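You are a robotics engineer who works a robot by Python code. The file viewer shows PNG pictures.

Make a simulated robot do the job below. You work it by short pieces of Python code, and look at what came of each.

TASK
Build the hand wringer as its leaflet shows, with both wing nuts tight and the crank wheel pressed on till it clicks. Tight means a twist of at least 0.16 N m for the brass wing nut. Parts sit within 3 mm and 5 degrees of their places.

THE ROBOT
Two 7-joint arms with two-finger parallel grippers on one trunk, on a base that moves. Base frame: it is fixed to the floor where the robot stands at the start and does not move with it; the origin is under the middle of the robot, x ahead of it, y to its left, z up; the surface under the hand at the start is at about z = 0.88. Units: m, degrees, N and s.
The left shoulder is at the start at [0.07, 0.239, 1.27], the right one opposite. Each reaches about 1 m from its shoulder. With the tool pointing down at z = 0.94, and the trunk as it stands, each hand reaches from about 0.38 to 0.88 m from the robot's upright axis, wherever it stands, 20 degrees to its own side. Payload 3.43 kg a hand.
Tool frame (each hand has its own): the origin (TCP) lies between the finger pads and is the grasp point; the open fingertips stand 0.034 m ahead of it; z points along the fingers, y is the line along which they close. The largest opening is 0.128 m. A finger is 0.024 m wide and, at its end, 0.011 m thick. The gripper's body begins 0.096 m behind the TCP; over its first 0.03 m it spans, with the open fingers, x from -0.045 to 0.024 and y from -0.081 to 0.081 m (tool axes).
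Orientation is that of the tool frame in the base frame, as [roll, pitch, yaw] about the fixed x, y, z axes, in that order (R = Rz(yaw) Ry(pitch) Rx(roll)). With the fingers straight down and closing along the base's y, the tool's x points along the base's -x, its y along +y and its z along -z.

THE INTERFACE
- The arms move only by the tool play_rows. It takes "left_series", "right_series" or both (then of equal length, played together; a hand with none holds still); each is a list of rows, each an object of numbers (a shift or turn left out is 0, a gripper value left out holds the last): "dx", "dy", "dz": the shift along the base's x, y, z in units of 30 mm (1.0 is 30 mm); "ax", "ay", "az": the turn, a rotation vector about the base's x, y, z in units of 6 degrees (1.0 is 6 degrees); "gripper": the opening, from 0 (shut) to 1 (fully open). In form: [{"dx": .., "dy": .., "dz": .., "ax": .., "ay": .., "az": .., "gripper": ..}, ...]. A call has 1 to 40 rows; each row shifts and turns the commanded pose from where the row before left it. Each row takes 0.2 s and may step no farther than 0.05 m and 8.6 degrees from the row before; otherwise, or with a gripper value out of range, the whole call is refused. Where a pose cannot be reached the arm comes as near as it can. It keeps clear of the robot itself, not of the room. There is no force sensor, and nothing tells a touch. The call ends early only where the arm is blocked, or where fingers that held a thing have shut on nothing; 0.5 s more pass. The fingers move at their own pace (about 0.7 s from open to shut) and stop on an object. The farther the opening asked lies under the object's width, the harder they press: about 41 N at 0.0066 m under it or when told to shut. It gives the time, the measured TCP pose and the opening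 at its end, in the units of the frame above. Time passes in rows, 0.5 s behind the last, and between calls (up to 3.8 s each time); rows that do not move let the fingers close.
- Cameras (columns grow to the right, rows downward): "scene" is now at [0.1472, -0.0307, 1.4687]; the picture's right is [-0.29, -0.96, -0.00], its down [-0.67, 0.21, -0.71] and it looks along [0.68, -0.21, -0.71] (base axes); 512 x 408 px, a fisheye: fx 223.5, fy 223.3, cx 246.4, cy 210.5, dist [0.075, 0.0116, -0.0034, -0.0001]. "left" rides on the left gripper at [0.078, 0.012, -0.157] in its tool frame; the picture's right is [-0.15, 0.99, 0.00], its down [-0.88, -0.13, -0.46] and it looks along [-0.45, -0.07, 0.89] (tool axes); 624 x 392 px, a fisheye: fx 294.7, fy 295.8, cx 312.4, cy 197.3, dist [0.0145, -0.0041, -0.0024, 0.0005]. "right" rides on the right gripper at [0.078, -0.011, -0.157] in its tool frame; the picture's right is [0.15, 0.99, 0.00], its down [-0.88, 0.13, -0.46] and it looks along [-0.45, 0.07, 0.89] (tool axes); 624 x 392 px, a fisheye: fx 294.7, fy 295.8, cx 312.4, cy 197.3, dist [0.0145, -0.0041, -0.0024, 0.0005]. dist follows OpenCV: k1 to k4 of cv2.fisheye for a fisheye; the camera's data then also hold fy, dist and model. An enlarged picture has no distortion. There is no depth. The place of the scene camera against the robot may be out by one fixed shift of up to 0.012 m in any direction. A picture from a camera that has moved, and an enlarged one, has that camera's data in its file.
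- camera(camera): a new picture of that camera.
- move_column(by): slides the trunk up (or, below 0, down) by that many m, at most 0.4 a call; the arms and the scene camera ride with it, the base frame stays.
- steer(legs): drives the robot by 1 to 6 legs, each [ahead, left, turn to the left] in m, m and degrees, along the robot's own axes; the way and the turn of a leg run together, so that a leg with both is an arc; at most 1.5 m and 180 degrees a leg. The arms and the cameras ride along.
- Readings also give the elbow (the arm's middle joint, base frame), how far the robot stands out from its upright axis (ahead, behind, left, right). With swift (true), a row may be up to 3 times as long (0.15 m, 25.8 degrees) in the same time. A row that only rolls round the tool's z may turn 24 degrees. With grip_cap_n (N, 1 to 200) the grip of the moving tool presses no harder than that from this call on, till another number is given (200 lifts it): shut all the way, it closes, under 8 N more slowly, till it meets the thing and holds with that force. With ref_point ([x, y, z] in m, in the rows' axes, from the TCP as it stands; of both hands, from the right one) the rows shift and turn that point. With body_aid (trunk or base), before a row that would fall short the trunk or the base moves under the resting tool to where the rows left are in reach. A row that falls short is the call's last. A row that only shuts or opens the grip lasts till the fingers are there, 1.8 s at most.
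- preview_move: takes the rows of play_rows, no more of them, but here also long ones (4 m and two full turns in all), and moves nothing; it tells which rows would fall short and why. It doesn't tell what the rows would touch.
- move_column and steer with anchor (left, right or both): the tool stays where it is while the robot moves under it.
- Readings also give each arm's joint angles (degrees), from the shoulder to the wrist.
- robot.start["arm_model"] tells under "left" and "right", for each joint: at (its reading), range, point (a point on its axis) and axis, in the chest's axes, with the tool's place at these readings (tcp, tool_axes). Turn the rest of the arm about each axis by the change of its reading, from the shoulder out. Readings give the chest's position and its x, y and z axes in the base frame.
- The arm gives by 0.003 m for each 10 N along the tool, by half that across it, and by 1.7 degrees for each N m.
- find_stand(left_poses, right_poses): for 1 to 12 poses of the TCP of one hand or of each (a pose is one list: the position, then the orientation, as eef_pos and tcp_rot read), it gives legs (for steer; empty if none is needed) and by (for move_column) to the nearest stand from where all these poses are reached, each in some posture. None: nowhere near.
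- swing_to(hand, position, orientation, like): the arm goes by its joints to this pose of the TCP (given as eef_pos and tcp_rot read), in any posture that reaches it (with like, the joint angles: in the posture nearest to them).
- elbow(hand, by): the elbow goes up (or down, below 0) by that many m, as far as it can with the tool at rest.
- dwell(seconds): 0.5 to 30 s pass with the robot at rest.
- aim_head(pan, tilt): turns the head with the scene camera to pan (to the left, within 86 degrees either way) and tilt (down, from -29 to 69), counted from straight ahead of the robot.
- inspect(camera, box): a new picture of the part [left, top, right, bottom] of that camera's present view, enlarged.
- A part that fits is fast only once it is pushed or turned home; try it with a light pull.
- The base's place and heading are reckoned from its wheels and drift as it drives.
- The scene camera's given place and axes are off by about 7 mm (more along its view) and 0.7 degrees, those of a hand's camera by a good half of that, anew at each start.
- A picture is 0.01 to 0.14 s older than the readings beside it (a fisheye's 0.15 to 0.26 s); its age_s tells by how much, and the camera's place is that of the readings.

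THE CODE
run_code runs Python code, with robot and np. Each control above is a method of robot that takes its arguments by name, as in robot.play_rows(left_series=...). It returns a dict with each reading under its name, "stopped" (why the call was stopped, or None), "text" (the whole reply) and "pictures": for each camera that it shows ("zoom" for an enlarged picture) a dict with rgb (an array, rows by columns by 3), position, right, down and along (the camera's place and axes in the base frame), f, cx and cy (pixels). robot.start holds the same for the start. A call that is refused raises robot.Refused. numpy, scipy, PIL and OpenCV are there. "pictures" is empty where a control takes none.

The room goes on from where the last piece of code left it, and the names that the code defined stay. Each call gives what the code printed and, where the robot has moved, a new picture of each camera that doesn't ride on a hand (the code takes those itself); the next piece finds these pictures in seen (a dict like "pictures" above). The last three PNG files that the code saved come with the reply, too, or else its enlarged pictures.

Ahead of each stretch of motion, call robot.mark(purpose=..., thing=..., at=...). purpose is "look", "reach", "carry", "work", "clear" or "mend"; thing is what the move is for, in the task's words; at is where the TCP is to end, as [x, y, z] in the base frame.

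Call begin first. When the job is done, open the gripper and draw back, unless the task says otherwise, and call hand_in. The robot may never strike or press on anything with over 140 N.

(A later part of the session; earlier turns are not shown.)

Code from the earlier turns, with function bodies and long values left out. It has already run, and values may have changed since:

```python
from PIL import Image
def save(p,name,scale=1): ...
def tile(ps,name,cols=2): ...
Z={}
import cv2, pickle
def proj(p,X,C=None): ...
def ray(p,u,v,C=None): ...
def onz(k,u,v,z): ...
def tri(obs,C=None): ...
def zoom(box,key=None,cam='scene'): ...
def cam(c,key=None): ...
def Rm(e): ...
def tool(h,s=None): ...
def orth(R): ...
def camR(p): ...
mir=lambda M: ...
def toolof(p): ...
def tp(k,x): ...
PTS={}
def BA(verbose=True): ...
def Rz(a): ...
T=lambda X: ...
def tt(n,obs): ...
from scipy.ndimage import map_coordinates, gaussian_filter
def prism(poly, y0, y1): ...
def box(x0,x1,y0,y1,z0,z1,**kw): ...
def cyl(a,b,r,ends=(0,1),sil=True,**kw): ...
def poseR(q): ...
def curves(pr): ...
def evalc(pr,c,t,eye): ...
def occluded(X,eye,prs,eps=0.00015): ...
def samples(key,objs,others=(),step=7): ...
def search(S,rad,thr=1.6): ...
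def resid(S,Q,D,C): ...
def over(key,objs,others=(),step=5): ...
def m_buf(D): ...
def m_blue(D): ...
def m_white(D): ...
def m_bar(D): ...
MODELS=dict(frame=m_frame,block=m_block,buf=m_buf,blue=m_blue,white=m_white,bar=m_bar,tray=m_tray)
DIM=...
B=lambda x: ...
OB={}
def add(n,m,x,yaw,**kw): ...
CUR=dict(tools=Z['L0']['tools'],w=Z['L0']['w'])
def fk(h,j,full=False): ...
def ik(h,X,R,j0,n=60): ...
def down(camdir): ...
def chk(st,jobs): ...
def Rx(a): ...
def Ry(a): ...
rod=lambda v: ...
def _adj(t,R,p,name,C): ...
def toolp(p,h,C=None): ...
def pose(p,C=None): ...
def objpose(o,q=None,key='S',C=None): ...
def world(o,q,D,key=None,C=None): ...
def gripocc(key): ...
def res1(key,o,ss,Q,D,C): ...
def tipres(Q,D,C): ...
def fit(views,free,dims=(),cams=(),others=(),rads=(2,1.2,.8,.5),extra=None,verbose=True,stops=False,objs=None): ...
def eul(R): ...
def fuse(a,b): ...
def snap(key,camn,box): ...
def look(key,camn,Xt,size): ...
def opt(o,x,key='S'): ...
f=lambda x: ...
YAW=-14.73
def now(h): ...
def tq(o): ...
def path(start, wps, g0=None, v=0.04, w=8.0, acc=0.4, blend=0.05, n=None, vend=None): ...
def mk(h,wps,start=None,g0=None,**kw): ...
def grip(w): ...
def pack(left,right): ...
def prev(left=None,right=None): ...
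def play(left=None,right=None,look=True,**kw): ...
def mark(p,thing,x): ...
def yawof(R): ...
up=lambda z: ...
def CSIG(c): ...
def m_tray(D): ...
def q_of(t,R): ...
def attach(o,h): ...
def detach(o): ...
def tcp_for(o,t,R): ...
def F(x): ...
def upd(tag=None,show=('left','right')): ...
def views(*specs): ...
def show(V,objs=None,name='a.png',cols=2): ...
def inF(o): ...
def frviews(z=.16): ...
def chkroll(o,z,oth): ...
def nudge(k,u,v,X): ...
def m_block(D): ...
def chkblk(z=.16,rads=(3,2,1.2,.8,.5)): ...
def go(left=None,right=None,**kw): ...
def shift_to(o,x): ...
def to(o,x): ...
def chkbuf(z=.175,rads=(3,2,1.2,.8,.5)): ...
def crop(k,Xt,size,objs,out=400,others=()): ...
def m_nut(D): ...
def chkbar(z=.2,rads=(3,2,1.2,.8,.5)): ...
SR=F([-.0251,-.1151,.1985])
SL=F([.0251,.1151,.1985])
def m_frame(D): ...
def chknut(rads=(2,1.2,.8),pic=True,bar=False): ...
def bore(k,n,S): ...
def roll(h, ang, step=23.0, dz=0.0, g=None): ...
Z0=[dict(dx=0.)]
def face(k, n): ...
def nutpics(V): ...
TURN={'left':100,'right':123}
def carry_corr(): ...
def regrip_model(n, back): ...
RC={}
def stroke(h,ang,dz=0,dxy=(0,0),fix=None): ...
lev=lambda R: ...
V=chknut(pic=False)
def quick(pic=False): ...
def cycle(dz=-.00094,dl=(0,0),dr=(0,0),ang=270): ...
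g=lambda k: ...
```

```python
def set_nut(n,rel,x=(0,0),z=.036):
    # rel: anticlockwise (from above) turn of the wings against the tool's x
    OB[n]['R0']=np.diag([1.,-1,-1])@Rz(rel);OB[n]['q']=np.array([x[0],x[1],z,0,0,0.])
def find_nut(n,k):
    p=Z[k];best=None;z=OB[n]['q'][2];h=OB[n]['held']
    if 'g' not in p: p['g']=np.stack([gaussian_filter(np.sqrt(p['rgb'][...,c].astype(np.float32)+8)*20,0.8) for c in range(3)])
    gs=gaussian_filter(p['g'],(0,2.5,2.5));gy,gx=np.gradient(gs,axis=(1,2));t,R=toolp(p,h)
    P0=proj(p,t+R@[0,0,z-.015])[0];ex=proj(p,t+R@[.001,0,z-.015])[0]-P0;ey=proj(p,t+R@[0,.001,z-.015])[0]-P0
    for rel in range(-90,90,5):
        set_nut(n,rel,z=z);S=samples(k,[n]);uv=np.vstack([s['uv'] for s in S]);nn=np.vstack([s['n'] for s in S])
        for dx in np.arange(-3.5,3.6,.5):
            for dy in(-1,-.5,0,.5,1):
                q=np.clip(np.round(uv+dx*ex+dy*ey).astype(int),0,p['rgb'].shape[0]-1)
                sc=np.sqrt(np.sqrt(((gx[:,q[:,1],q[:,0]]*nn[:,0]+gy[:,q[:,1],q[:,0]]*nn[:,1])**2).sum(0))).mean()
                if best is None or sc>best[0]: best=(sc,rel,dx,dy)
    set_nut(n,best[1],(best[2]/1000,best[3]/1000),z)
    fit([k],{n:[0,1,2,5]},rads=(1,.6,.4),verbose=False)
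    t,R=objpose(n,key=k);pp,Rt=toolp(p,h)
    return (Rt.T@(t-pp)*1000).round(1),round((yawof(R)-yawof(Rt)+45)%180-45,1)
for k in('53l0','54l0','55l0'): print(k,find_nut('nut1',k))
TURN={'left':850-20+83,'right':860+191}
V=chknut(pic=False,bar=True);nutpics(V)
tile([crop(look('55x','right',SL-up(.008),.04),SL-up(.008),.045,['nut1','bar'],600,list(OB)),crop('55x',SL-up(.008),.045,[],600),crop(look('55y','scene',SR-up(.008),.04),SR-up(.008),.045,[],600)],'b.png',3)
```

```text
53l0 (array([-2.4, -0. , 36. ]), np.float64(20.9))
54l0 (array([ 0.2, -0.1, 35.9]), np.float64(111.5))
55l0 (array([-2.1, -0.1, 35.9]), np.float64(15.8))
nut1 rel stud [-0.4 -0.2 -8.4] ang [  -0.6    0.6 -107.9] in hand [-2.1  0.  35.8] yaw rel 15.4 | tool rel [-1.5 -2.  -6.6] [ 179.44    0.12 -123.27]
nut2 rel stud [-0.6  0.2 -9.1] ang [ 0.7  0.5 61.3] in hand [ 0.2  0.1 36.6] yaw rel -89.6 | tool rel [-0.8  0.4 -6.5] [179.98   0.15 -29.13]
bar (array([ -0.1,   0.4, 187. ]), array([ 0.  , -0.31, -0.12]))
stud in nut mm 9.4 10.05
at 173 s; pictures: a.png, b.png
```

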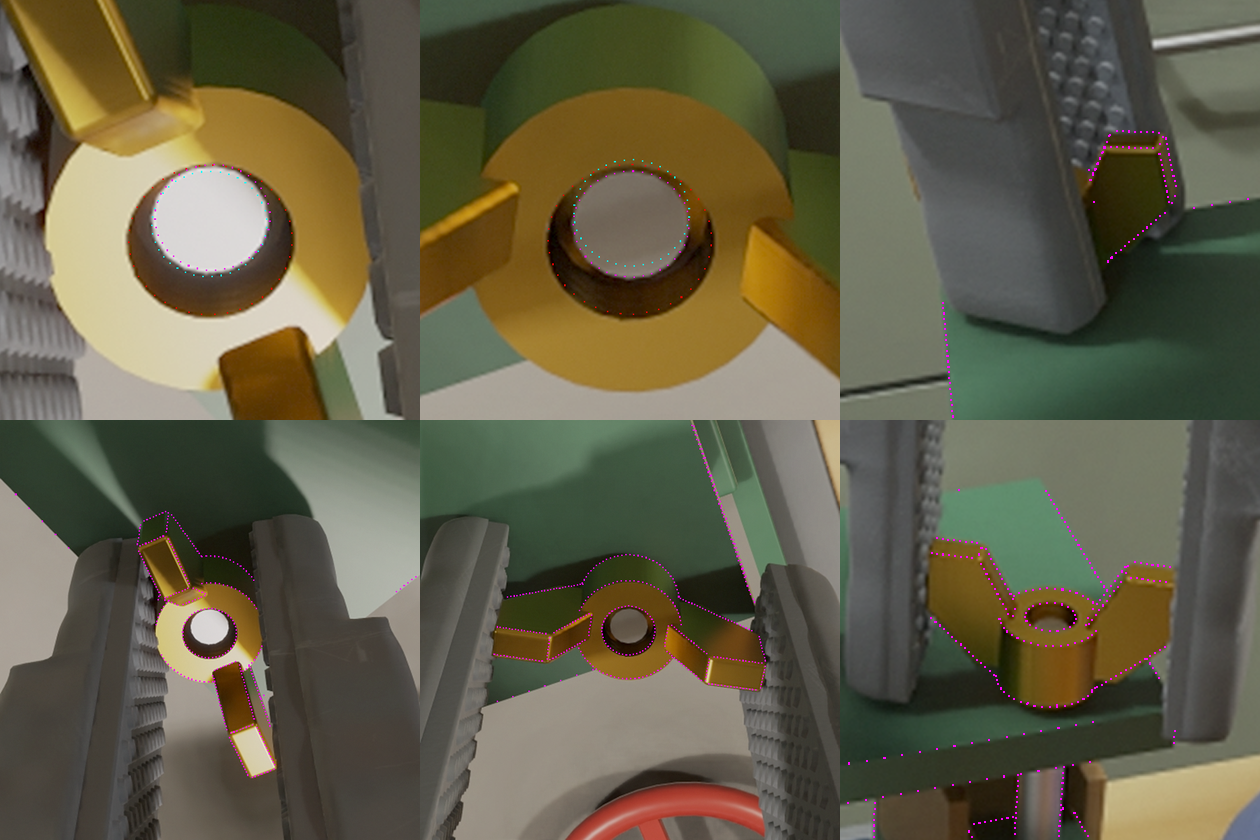

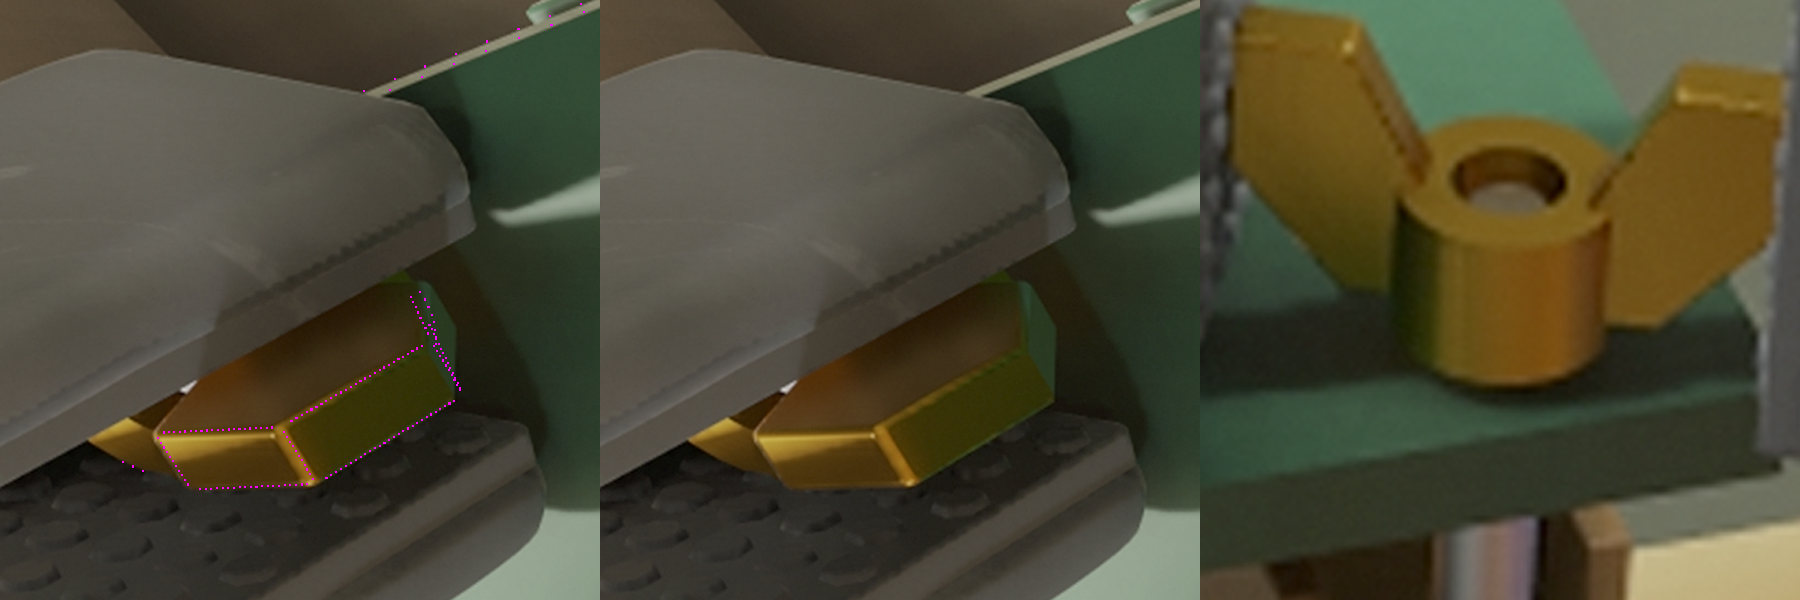

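```python
mark('mend','left wing nut',SL+up(.0275))
a,Ra=now('left');d=SL-a;print(d)
go(grip(.056)+stroke('left',-195.5,0,d[:2]*.8,fix=lev(CUR['tools']['left'][1]))+Z0*9+grip(0),stroke('right',78,-.0003,fix=lev(CUR['tools']['right'][1]))+grip(.056)+stroke('right',-270)+grip(0),grip_cap_n=30)
def quick():
    V=views(('left',SL-up(.002),.065),('right',SR-up(.002),.065));out=[]
    for n,k in(('nut1',V[0]),('nut2',V[1])):
        x,y=find_nut(n,k);out.append((x,y));print(n,'in hand',x,'yaw rel',y,'depth',face(k,n))
    return out
quick();V=chknut(pic=False);nutpics(V)
```

```text
[ 0.0013  0.0022 -0.0274]
21 20 every row is in reach
t 180.8 stopped: None chest [0.0547, -0.1511, 1.2723]
stop 56 left cam: [ 0.7681 -0.1321  1.1254] [-179.4    -0.     72.24] read: [ 0.7666 -0.1315  1.1268] [-179.3    -0.1    72.33] w 0.016 [100.0, 10.5, -92.4, 72.4, -80.2, 92.8, 134.4]
stop 56 right cam: [ 0.7163 -0.3619  1.125 ] [179.81   0.06 162.66] read: [ 0.7154 -0.3606  1.1263] [179.7    0.   162.53] w 0.0156 [100.7, 39.9, -91.9, 96.5, -81.5, 93.6, -106.1]
nut1 in hand [-0.7 -0.2 35.8] yaw rel -0.2 depth 9.15
nut2 in hand [-1.7  0.  36.6] yaw rel 10.0 depth 10.0
nut1 rel stud [-0.3 -0.2 -8.6] ang [ 0.2 -0.2 72.3] in hand [-0.6 -0.  35.9] yaw rel -0.1 | tool rel [-0.   0.4 -6.7] [-179.32   -0.03   72.37]
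nut2 rel stud [-0.2  0.1 -9.6] ang [ -0.3   0.  172.5] in hand [-1.6  0.  36.5] yaw rel 9.7 | tool rel [-1.7  0.6 -7.2] [179.79   0.16 162.76]
stud in nut mm 9.2 10.1
at 181 s; pictures: scene, a.png
```

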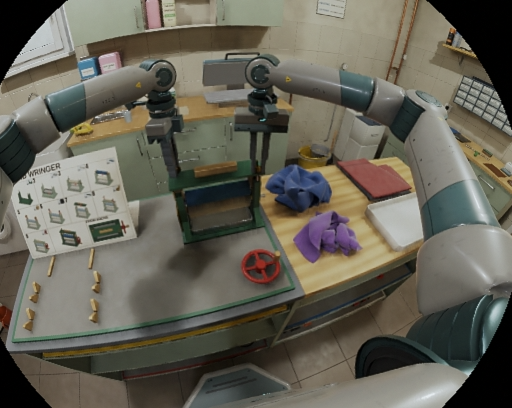

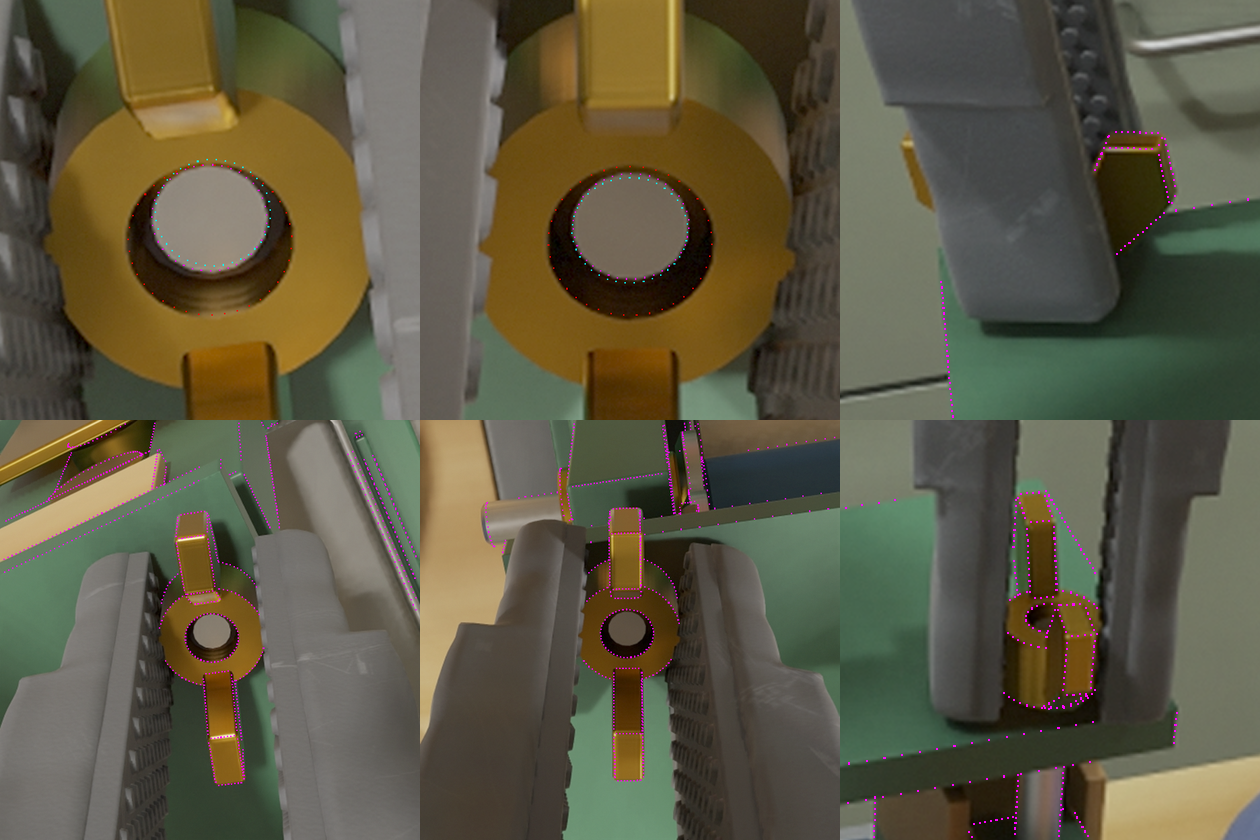

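```python
def orbit(h,n,ang,dz=0,step=23.3,cal=0):
    p,R=toolp(Z['S'],h);e=R@np.array([OB[n]['q'][0]-cal,0,0]);e[2]=0
    s=np.sign(ang)
    if abs(ang)>16 and step>8.3:
        m=int(np.ceil((abs(ang)-16)/step));A=[8*s]+[(ang-16*s)/m]*m+[8*s]
    else:
        m=int(np.ceil(abs(ang)/min(step,8.3)));A=[ang/m]*m
    rows=[]
    for a in A:
        e2=Rz(-a)@e;d=(e-e2+up(dz*a/ang))/.03;e=e2
        rows.append(dict(dx=float(d[0]),dy=float(d[1]),dz=float(d[2]),az=float(-a/6)))
    return rows
lr=Z0+orbit('left','nut1',290,-.0006);rr=orbit('right','nut2',268,-.0006,cal=-.3)
try: prev(lr,rr)
except Exception as e: print(e)
```

```text
15 13 right hand would fall short: row 5, 6, 7, 8, 9, 10, 11, 12, 13, 14, 15 (row 5: joint 4 at its end (1 is at the shoulder); short by 0.093 m and 17.0 degrees; another posture of the arm reaches the last pose; with body_aid the robot looks for a place from which the rows are in reach)
at 181 s; pictures: scene
```

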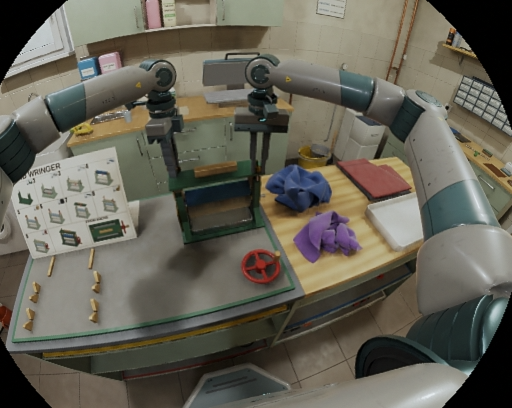

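```python
def small(rows): return max(np.linalg.norm([r.get('dx',0),r.get('dy',0),r.get('dz',0)]) for r in rows)*30
def gos(lr=None,rr=None,**kw):
    assert all(small(r)<2 for r in(lr,rr) if r)
    try: return go(lr,rr,**kw)
    except robot.Refused as e:
        print('refused:',e);return go(lr,rr,swift=True,**kw)
mark('work','wing nuts',SR+up(.026))
lr=Z0+orbit('left','nut1',290,-.0006);rr=orbit('right','nut2',268,-.0006,cal=-.0003)
print(small(lr),small(rr))
gos(lr,rr)
TURN={'left':913+290,'right':1051+68+268}
quick();V=chknut(pic=False,bar=True);nutpics(V)
```

```text
0.2514065175267354 0.514310625612165
15 13 every row is in reach
t 184.4 stopped: None chest [0.055, -0.1514, 1.2727]
stop 57 left cam: [ 0.7664 -0.131   1.1256] [-179.89   -0.52  142.48] read: [ 0.7674 -0.1305  1.1259] [-179.7    -0.5   142.43] w 0.0159 [95.2, 10.4, -84.0, 72.4, -87.0, 98.4, -154.8]
stop 57 right cam: [ 0.7159 -0.3623  1.1243] [ 179.75    0.1  -105.26] read: [ 0.716  -0.3615  1.1264] [ 179.8     0.   -105.17] w 0.015 [111.9, 38.1, -109.4, 96.0, -73.5, 83.0, 158.9]
nut1 in hand [-0.7 -0.2 35.9] yaw rel 0.3 depth 10.25
nut2 in hand [-1.9  0.1 36.4] yaw rel 20.4 depth 11.05
nut1 rel stud [ 0.1 -0.2 -9. ] ang [  0.2  -0.1 143.7] in hand [-0.8 -0.1 36. ] yaw rel 1.0 | tool rel [-0.5  0.4 -6.9] [-179.78   -0.61  142.68]
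nut2 rel stud [ -0.2   0.3 -10.5] ang [ -0.    0.3 -84.9] in hand [-1.9  0.  36.6] yaw rel 20.3 | tool rel [-0.7 -1.6 -8. ] [ 179.88    0.03 -105.16]
bar (array([  0.2,   0.3, 186.9]), array([ 0.03, -0.28, -0.18]))
stud in nut mm 10.4 11.15
at 184 s; pictures: scene, a.png
```

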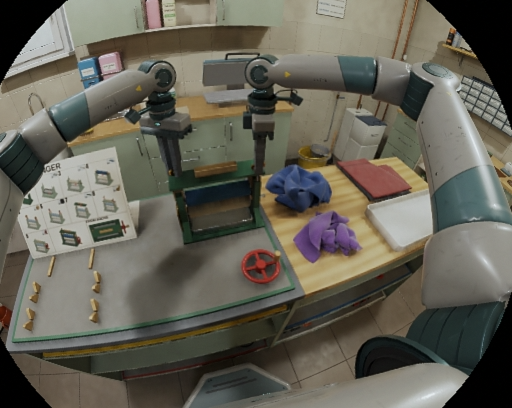

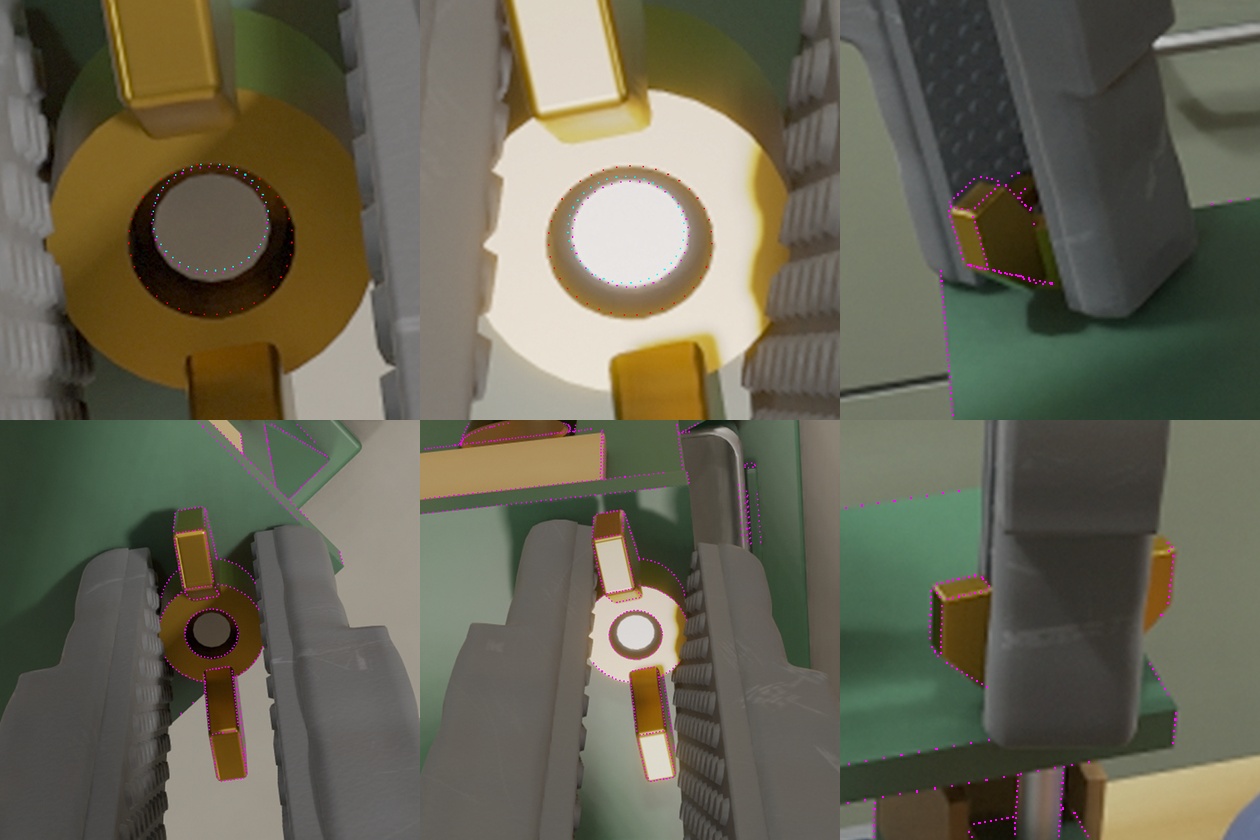

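```python
def centre(h,n,cal=0):
    p,R=now(h);return (R@np.array([OB[n]['q'][0]-cal,0,0]))[:2]
go(grip(.056)+stroke('left',-270.3,.0012,centre('left','nut1'))+Z0*2+grip(0),grip(.056)+Z0+stroke('right',-290.4,.0012,centre('right','nut2',-.0003))+grip(0),grip_cap_n=16)
o=quick()
assert all(abs(x[0])<2 and abs(y-90)<4 for x,y in o)
gos(Z0*2+orbit('left','nut1',270,-.0009),orbit('right','nut2',250,-.0009,cal=-.0003))
TURN['left']+=270;TURN['right']+=240
quick();V=chknut(pic=False,bar=True);nutpics(V)
```

```text
17 17 every row is in reach
t 189.3 stopped: None chest [0.0548, -0.1517, 1.2727]
stop 58 left cam: [ 0.7665 -0.1314  1.1277] [-179.53    0.18   52.52] read: [ 0.7676 -0.1314  1.1281] [-179.6     0.1    52.53] w 0.0412 [99.6, 10.6, -91.5, 72.6, -81.1, 93.3, 114.9]
stop 58 right cam: [ 0.717  -0.3618  1.1258] [ 179.76   -0.11 -174.83] read: [ 0.7163 -0.3613  1.1259] [ 179.7    -0.2  -174.77] w 0.0412 [99.3, 39.7, -89.9, 95.9, -82.2, 95.0, -128.9]
nut1 in hand [ 0.1 -0.  36.1] yaw rel 90.3 depth 10.2
nut2 in hand [-0.4 -0.2 36.6] yaw rel 89.8 depth 10.85
15 13 every row is in reach
t 192.5 stopped: stopped in row 9 (right hand): the held thing left the tool; the commanded pose is now the measured one chest [0.0552, -0.1519, 1.2725]
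time_s: 192.5
left_eef_pos: [0.7078, -0.3216, 1.1278]
left_tcp_rot: [-179.9, 0.3, -91.0]
left_gripper_width: 0.0412
left_joint angles: [97.0, 10.7, -86.9, 73.0, -84.9, 96.3, -13.2]
left_elbow: [0.6012, 0.0002, 1.3266]
right_eef_pos: [0.6004, -0.5316, 1.1259]
right_tcp_rot: [-179.8, -0.3, 8.6]
right_gripper_width: 0.0161
right_joint angles: [105.5, 39.4, -99.3, 96.4, -78.3, 89.0, 32.3]
right_elbow: [0.319, -0.7278, 1.3643]
left joints allow a turn about the tool's z of: [150.0, -190.0]
right joints allow a turn about the tool's z of: [140.0, -200.0]
trunk travel left (down, up): [-0.754, 0.186]
robot x, y, heading: [0.0486, -0.153, -15.4]
stands out: [0.75, 0.299, 0.358, 0.566]
chest position: [0.0552, -0.1519, 1.2725]
chest axes: [[0.9658, -0.2593, -0.0044], [0.2593, 0.9658, 0.0008], [0.004, -0.002, 1.0]]
head pan, tilt: [-17.1, 44.6]
stopped in row 9 (right hand): the held thing left the tool; the commanded pose is now the measured one
stop 59 left cam: [ 0.7675 -0.1303  1.1272] [-179.99    0.31  -76.23] read: [ 0.7663 -0.1311  1.1278] [-179.9     0.3   -76.27] w 0.0412 [97.0, 10.7, -86.9, 73.0, -84.9, 96.3, -13.2]
stop 59 right cam: [ 0.7155 -0.3615  1.1249] [-179.91   -0.12   23.27] read: [ 0.7158 -0.3615  1.1259] [-179.8    -0.3    23.33] w 0.0161 [105.5, 39.4, -99.3, 96.4, -78.3, 89.0, 32.3]
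nut1 in hand [-0.   0.  36.2] yaw rel 90.5 depth 10.8
nut2 in hand [-0.2 -0.1 36.6] yaw rel 8.4 depth 11.15
nut1 rel stud [-0.1 -1.3 -8.4] ang [  -0.7   -0.2 -165.5] in hand [-0.2  0.  36.7] yaw rel -89.2 | tool rel [-0.  -1.5 -5.7] [-179.77    0.4   -76.29]
nut2 rel stud [-0.1  0.3 -9.7] ang [-0.1 -0.5 31.8] in hand [-0.2 -0.1 36.9] yaw rel 8.4 | tool rel [ 0.1  0.3 -6.8] [-179.88   -0.25   23.35]
bar (array([  0.8,   0.2, 187. ]), array([-0.02,  0.5 , -0.16]))
stud in nut mm 11.0 11.15
at 192 s; pictures: scene, a.png
```

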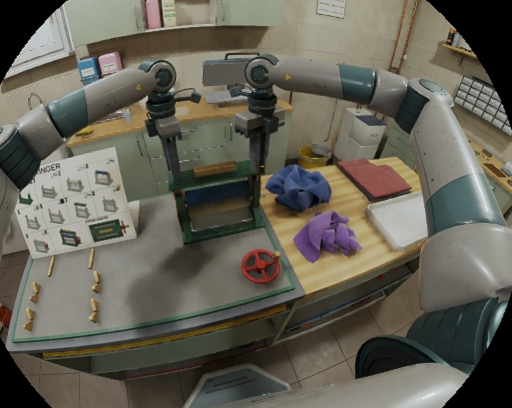

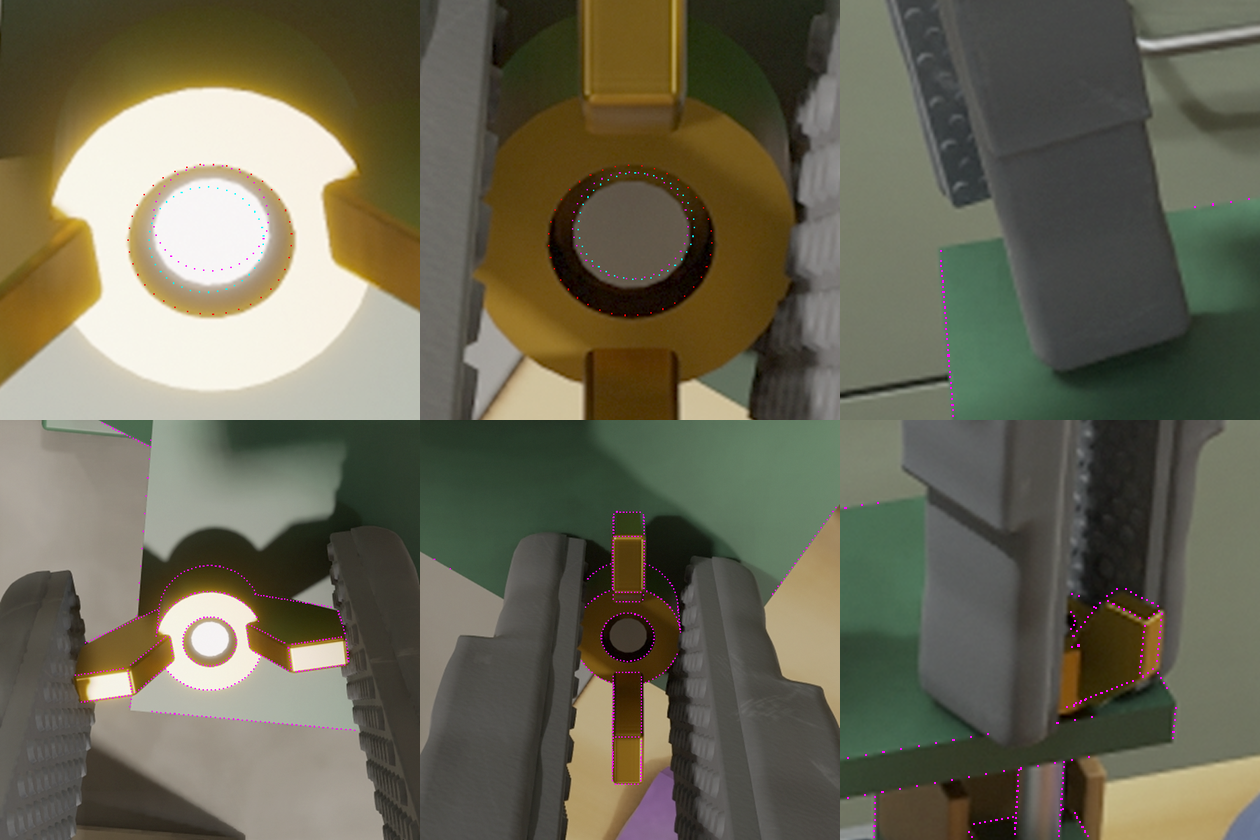

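```python
def yawnow(h): return yawof(Rz(-YAW)@CUR['tools'][h][1])
CY={h:yawnow(h) for h in('left','right')}
def report():
    o=quick()
    for (x,y),h in zip(o,('left','right')):
        print(h,'hand yaw',round(yawnow(h),2),'wind-up',round((yawnow(h)-CY[h]+180)%360-180,2),'nut azimuth',round((yawnow(h)+y)%180,1),'w',CUR['w'][h])
    return o
def twist(al,ar,step=23.3,**kw):
    lr=orbit('left','nut1',al,-.00125*al/360,step) if al else None;rr=orbit('right','nut2',ar,0,min(step,3),cal=-.0003) if ar else None
    for r in(lr,rr):
        if r: r[0]['gripper']=0.
    gos(lr,rr,**kw);CY['left']-=al;CY['right']-=ar
    return report()
o=twist(100,11,grip_cap_n=30)
V=chknut(pic=False,bar=True);nutpics(V)
```

```text
6 4 every row is in reach
t 194.4 stopped: None chest [0.0541, -0.1513, 1.2731]
stop 60 left cam: [ 0.7682 -0.1306  1.1259] [-179.89    0.29 -176.07] read: [ 0.7662 -0.1309  1.1275] [-179.9     0.3  -176.17] w 0.0406 [95.7, 10.9, -84.5, 73.8, -86.9, 97.4, -112.5]
stop 60 right cam: [ 0.7151 -0.3609  1.126 ] [179.99  -0.03  12.03] read: [ 0.7161 -0.3613  1.1259] [180.    -0.2   12.03] w 0.0149 [105.9, 39.3, -99.8, 96.4, -78.2, 88.8, 43.6]
nut1 in hand [-0.3  0.  36.7] yaw rel 90.6 depth 11.1
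nut2 in hand [-0.6 -0.1 36.9] yaw rel 19.6 depth 11.15
left hand yaw -176.12 wind-up 0.13 nut azimuth 94.5 w 0.0406
right hand yaw 12.03 wind-up -0.27 nut azimuth 31.6 w 0.0149
nut1 rel stud [ -0.1  -0.2 -10.3] ang [-0.7 -0.  94.6] in hand [-0.5 -0.  37.3] yaw rel -89.4 | tool rel [-0.6 -0.2 -7. ] [-179.83    0.5  -176.05]
nut2 rel stud [ -0.2   0.1 -10.6] ang [-0.5  0.3 31.9] in hand [-0.8  0.1 37.3] yaw rel 19.8 | tool rel [ 0.5  0.3 -7.3] [-179.95   -0.22   12.13]
bar (array([  1. ,   0.3, 186.9]), array([-0.01,  0.53, -0.18]))
stud in nut mm 11.25 11.2
at 194 s; pictures: scene, a.png
```

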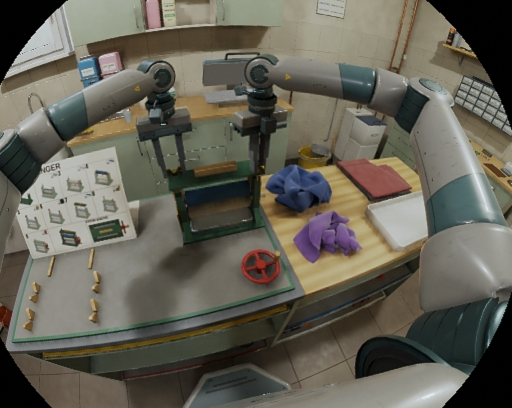

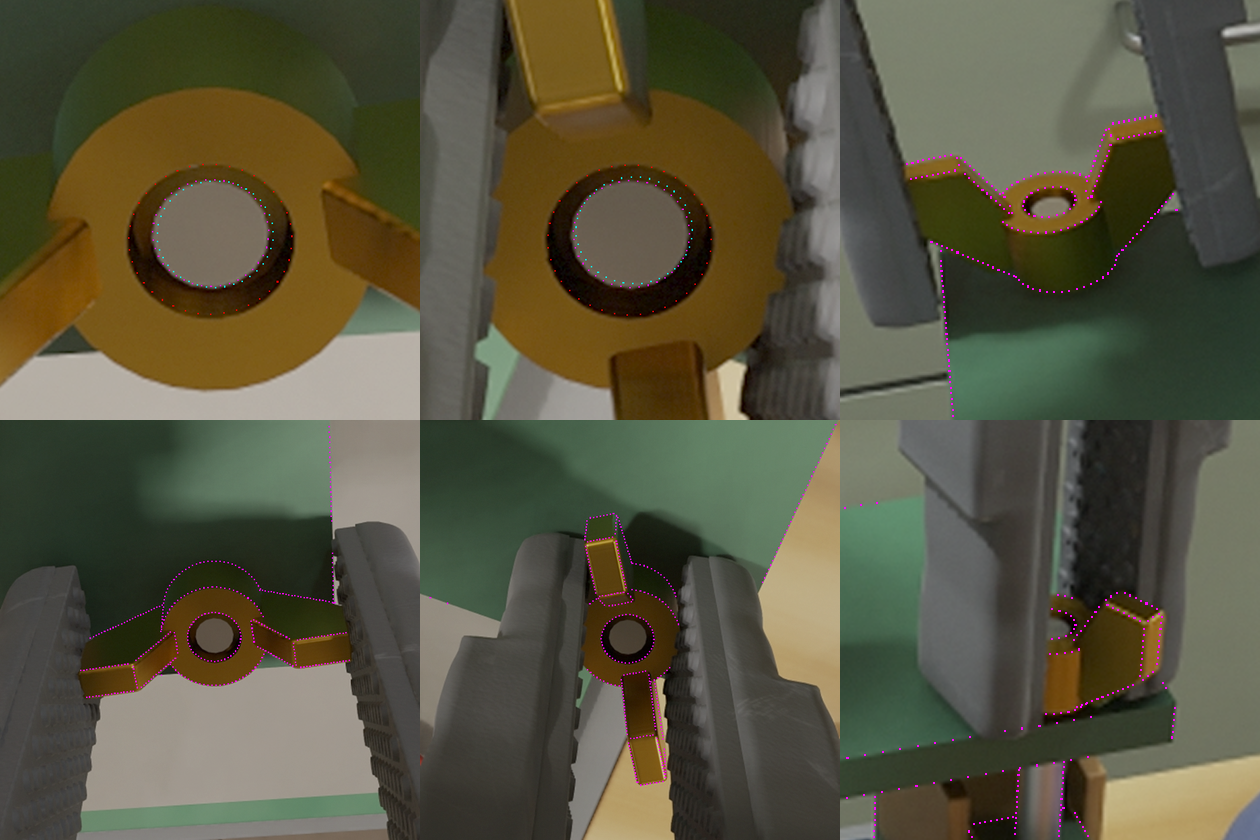

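```python
o=twist(10,4,step=3)
```

```text
4 2 every row is in reach
t 195.9 stopped: None chest [0.0543, -0.1514, 1.2731]
stop 61 left cam: [ 0.7677 -0.1317  1.1265] [-179.97    0.28  174.32] read: [ 0.7662 -0.1309  1.1274] [-179.9     0.4   174.23] w 0.0406 [95.6, 10.9, -84.4, 73.8, -87.0, 97.6, -122.1]
stop 61 right cam: [ 0.716  -0.3606  1.1258] [-179.83   -0.17    8.83] read: [ 0.7159 -0.3614  1.1259] [-179.8    -0.3     8.93] w 0.015 [105.9, 39.5, -99.8, 96.6, -78.1, 88.6, 46.8]
nut1 in hand [-0.5 -0.  37.3] yaw rel 90.6 depth 11.15
nut2 in hand [-0.6 -0.  37.3] yaw rel 22.8 depth 11.15
left hand yaw 174.28 wind-up 0.53 nut azimuth 84.9 w 0.0406
right hand yaw 8.88 wind-up 0.58 nut azimuth 31.7 w 0.015
at 196 s; pictures: scene, 943_zoom.png, 944_zoom.png
```

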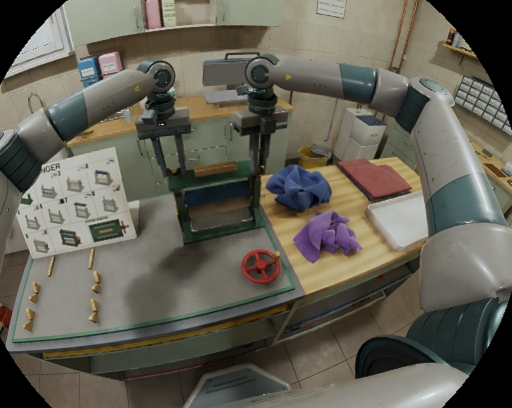

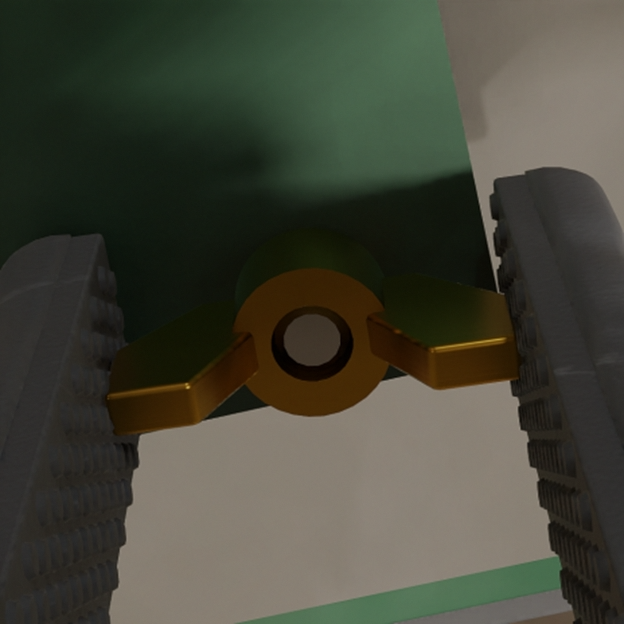

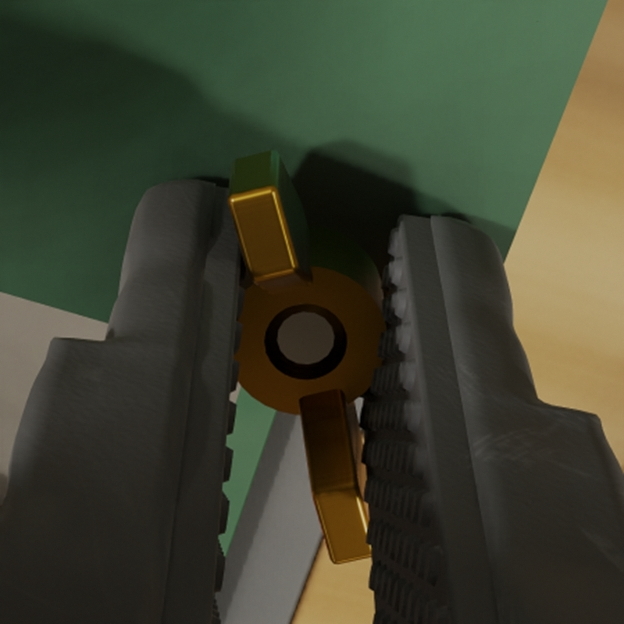

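```python
o=twist(2,.7,step=1)
Image.new('RGB',(8,8)).save('a.png')
```

```text
2 1 every row is in reach
t 196.8 stopped: None chest [0.0542, -0.1513, 1.2731]
stop 62 left cam: [ 0.7685 -0.1314  1.1267] [-179.79    0.27  172.34] read: [ 0.7665 -0.1309  1.1274] [-180.      0.1   172.23] w 0.0406 [95.5, 10.9, -84.3, 73.5, -87.0, 97.6, -124.3]
stop 62 right cam: [ 0.7157 -0.361   1.1252] [-179.65   -0.16    8.32] read: [ 0.7159 -0.3614  1.1259] [-179.6    -0.2     8.53] w 0.015 [105.9, 39.5, -99.8, 96.5, -78.0, 88.6, 47.1]
nut1 in hand [-0.1 -0.1 37.3] yaw rel 92.2 depth 11.15
nut2 in hand [-0.6 -0.  37.2] yaw rel 22.9 depth 11.15
left hand yaw 172.29 wind-up 0.54 nut azimuth 84.5 w 0.0406
right hand yaw 8.42 wind-up 0.83 nut azimuth 31.3 w 0.015
at 197 s; pictures: scene, a.png
```

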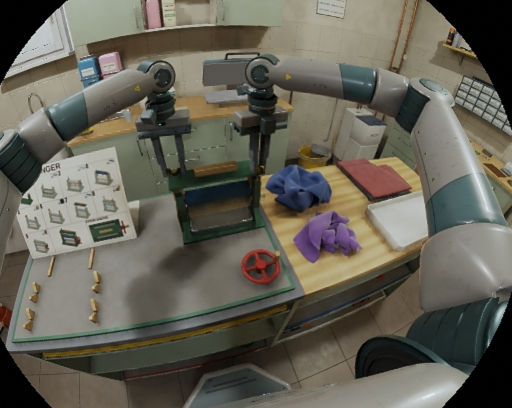

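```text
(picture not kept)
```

```python
o=twist(2.5,0,step=1)
V=chknut(pic=False,bar=True);nutpics(V)
```

```text
3 0 every row is in reach
t 197.7 stopped: None chest [0.0541, -0.1511, 1.2731]
stop 63 left cam: [ 0.7673 -0.1311  1.1261] [179.9    0.07 170.04] read: [ 0.7665 -0.1309  1.1274] [180.     0.1  170.13] w 0.0406 [95.5, 10.8, -84.3, 73.3, -86.9, 97.8, -126.7]
nut1 in hand [-0.4 -0.1 37.4] yaw rel 94.6 depth 11.1
nut2 in hand [-0.6 -0.1 37.2] yaw rel 23.0 depth 11.15
left hand yaw 170.09 wind-up 0.84 nut azimuth 84.7 w 0.0406
right hand yaw 8.41 wind-up 0.81 nut azimuth 31.4 w 0.015
nut1 rel stud [ -0.   -0.3 -10.5] ang [-0.4 -0.3 85. ] in hand [-0.6 -0.1 37.8] yaw rel -85.4 | tool rel [-0.6 -0.1 -6.7] [180.     0.27 170.34]
nut2 rel stud [ -0.2   0.  -10.9] ang [-0.1  0.3 31.7] in hand [-0.7  0.  37.5] yaw rel 23.2 | tool rel [ 0.4  0.2 -7.4] [-179.59   -0.09    8.51]
bar (array([  1. ,   0.3, 186.8]), array([ 0.05,  0.51, -0.14]))
stud in nut mm 11.25 11.25
at 198 s; pictures: scene, a.png
```

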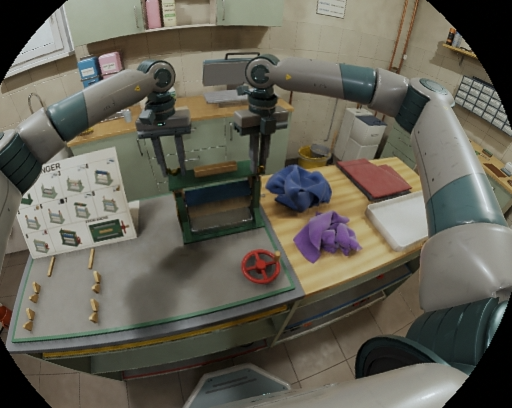

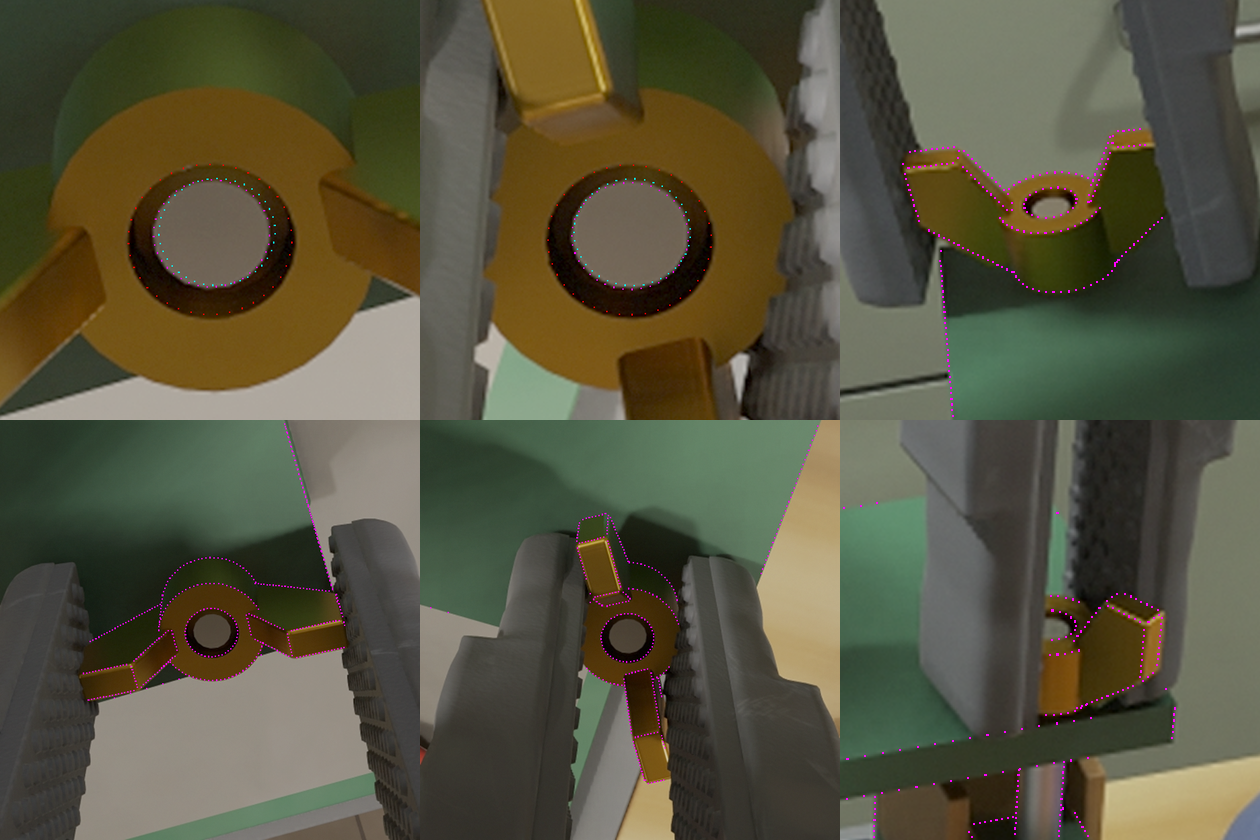

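```python
_evalc=evalc;_curves=curves
def curves(pr): return [('t',1),('t',-1)] if 'tr' in pr else _curves(pr)
def evalc(pr,c,t,eye):
    if c[0]!='t': return _evalc(pr,c,t,eye)
    e1,e2,a=pr['e'];an=2*np.pi*t[:,None];C=pr['V'][0]+pr['r']*(np.cos(an)*e1+np.sin(an)*e2);tg=-np.sin(an)*e1+np.cos(an)*e2
    w=eye-C;w=w-tg*(w*tg).sum(1)[:,None];d=np.linalg.norm(w,axis=1)[:,None];w/=d;ca=pr['tr']/d
    return C+pr['tr']*(w*ca+c[1]*np.cross(tg,w)*np.sqrt(1-ca*ca))
def m_wheel(D):
    P=[cyl([0,0,0],[0,0,D['wh']],D['wr']),cyl([0,0,D['wz']],[0,0,1],D['wR'],tr=D['wt'],noocc=True)]
    P.append(cyl([D['wx'],0,D['w0']],[D['wx'],0,D['w1']],D['wg'],ends=()))
    for k in range(4):
        b=box(-D['ws'],D['ws'],.016,.042,D['wz']-D['wd'],D['wz']+D['wd'],only=[8,9,10,11]);b['V']=b['V']@Rz(90*k).T;P.append(b)
    an=np.radians(np.arange(0,361,30))
    for a,b in zip(an[:-1],an[1:]): P.append(cyl([(D['wR']+.0008)*np.cos(a),(D['wR']+.0008)*np.sin(a),D['wz']],[(D['wR']+.0008)*np.cos(b),(D['wR']+.0008)*np.sin(b),D['wz']],D['wt']-.0012,noedge=True))
    return P
MODELS['wheel']=m_wheel;DIM.update(wh=.029,wr=.015,wz=.022,wR=.049,wt=.006,wx=.047,w0=.034,w1=.06,wg=.009,ws=.004,wd=.003)
OB['wheel']=dict(m='wheel',q=np.r_[PTS['wheel'][:2]+[.0006,.0011],.8885,0,0,YAW-90])
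VW=['r_wheel','s_wheel','l_a','1rb','4r3','4s3']
fit(VW,{'wheel':[0,1,5]},rads=(2,1.5,1))
fit(VW,{'wheel':[0,1,5]},rads=(2,1.5,1,.7,.5),dims=['wh','wr','wz','wR','wt','wx','wg','ws','wd'])
tile([crop(k,tq('wheel')[0]+up(.025),.15,['wheel'],500) for k in VW],'a.png',3)
tt('handle top',[('s_wheel',397,176),('r_wheel',143,240),('1rb',24,274)])
```

```text
n 1312 med 0.93
wheel [ 0.5227 -0.3112  0.8885] [   0.      0.   -104.75] sd [0.06 0.06 0.13]
n 1421 med 0.31
wheel [ 0.5229 -0.3113  0.8885] [   0.     0.  -104.7] sd [0.06 0.06 0.12]
{'wh': 29.3, 'wr': 15.0, 'wz': 20.3, 'wR': 48.9, 'wt': 5.8, 'wx': 46.0, 'wg': 8.8, 'ws': 3.8, 'wd': 2.6}
handle top [ 0.5231 -0.3568  0.9514] [0.3, 0.3, 0.5]
at 198 s; pictures: a.png
```

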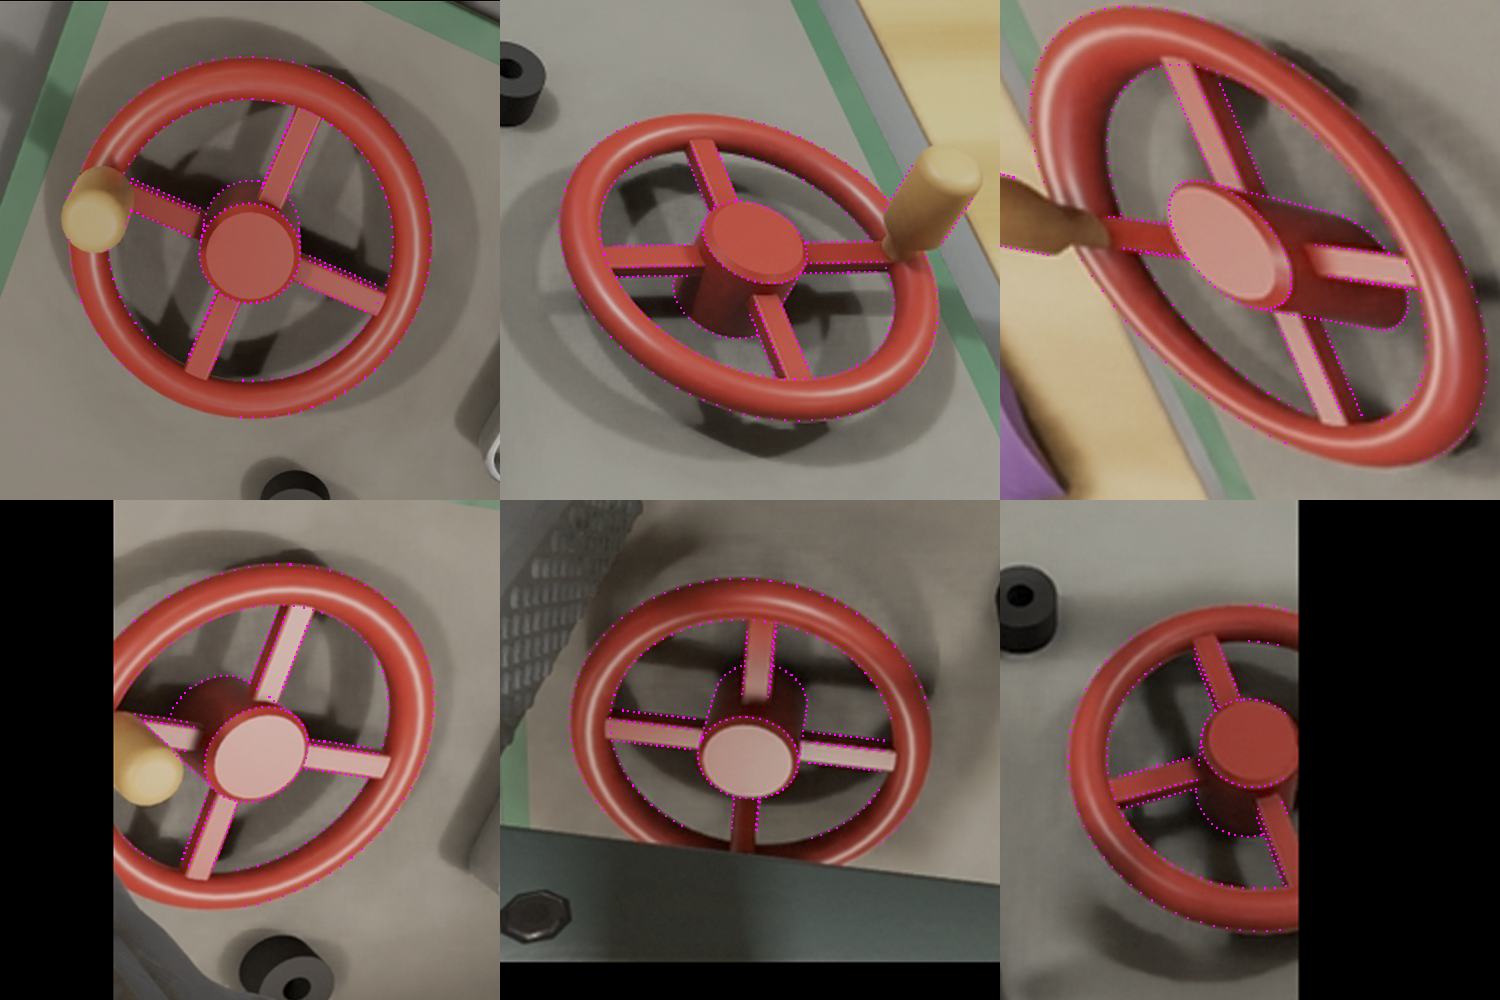

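```python
detach('nut1');detach('nut2')
mark('clear','wing nuts',now('right')[0]+up(.06))
play(grip(.058),grip(.058),grip_cap_n=200)
for h in('left','right'): print(h,'wind-up now',round((yawnow(h)-CY[h]+180)%360-180,2))
V=chknut(pic=False,bar=True);nutpics(V)
a,Ra=now('left');b,Rb=now('right')
TH=42;RWg=Rx(-TH)@down(90);C=tq('wheel')[0]+up(DIM['wz']);gWh=C-RWg[:,2]*(.034-.012)
lr=mk('left',[(a+up(.07),Ra),([.66,.08,1.22],down(180))],v=.04)
rr=mk('right',[(b+up(.06),Rb,.058),([.6,-.35,1.17],),(gWh+up(.13),RWg,.128),(gWh+up(.045),RWg)],v=.04,blend=.04)
prev(lr,rr);print(gWh)
```

```text
t 198.7 stopped: None chest [0.0543, -0.1515, 1.2731]
stop 64 left cam: [ 0.7676 -0.1325  1.1262] [-179.94    0.25  169.33] read: [ 0.766  -0.1311  1.1273] [180.     0.2  169.23] w 0.0578 [95.5, 10.9, -84.3, 73.7, -87.0, 97.7, -127.2]
stop 64 right cam: [ 0.7169 -0.3613  1.1252] [-179.69   -0.05    7.74] read: [ 0.7169 -0.3617  1.1256] [-179.7    -0.1     7.63] w 0.0582 [105.9, 39.4, -99.9, 96.3, -78.0, 88.7, 47.7]
left wind-up now 0.03
right wind-up now 0.09
nut1 rel stud [  0.1  -0.4 -10.6] ang [-0.5  0.3 84.8] in hand [-1.1  0.2 38.2] yaw rel -84.6 | tool rel [-1.  -0.4 -6.5] [179.92   0.44 169.35]
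nut2 rel stud [ -0.2  -0.1 -10.8] ang [-0.3  0.4 32.1] in hand [-1.2 -0.5 37.4] yaw rel 24.2 | tool rel [ 1.1 -0.4 -7.4] [-179.65    0.03    7.85]
bar (array([  1. ,   0.3, 187. ]), array([ 0.05,  0.49, -0.1 ]))
stud in nut mm 11.3 11.3
10 18 every row is in reach
[ 0.5229 -0.2966  0.9252]
at 199 s; pictures: scene, a.png
```

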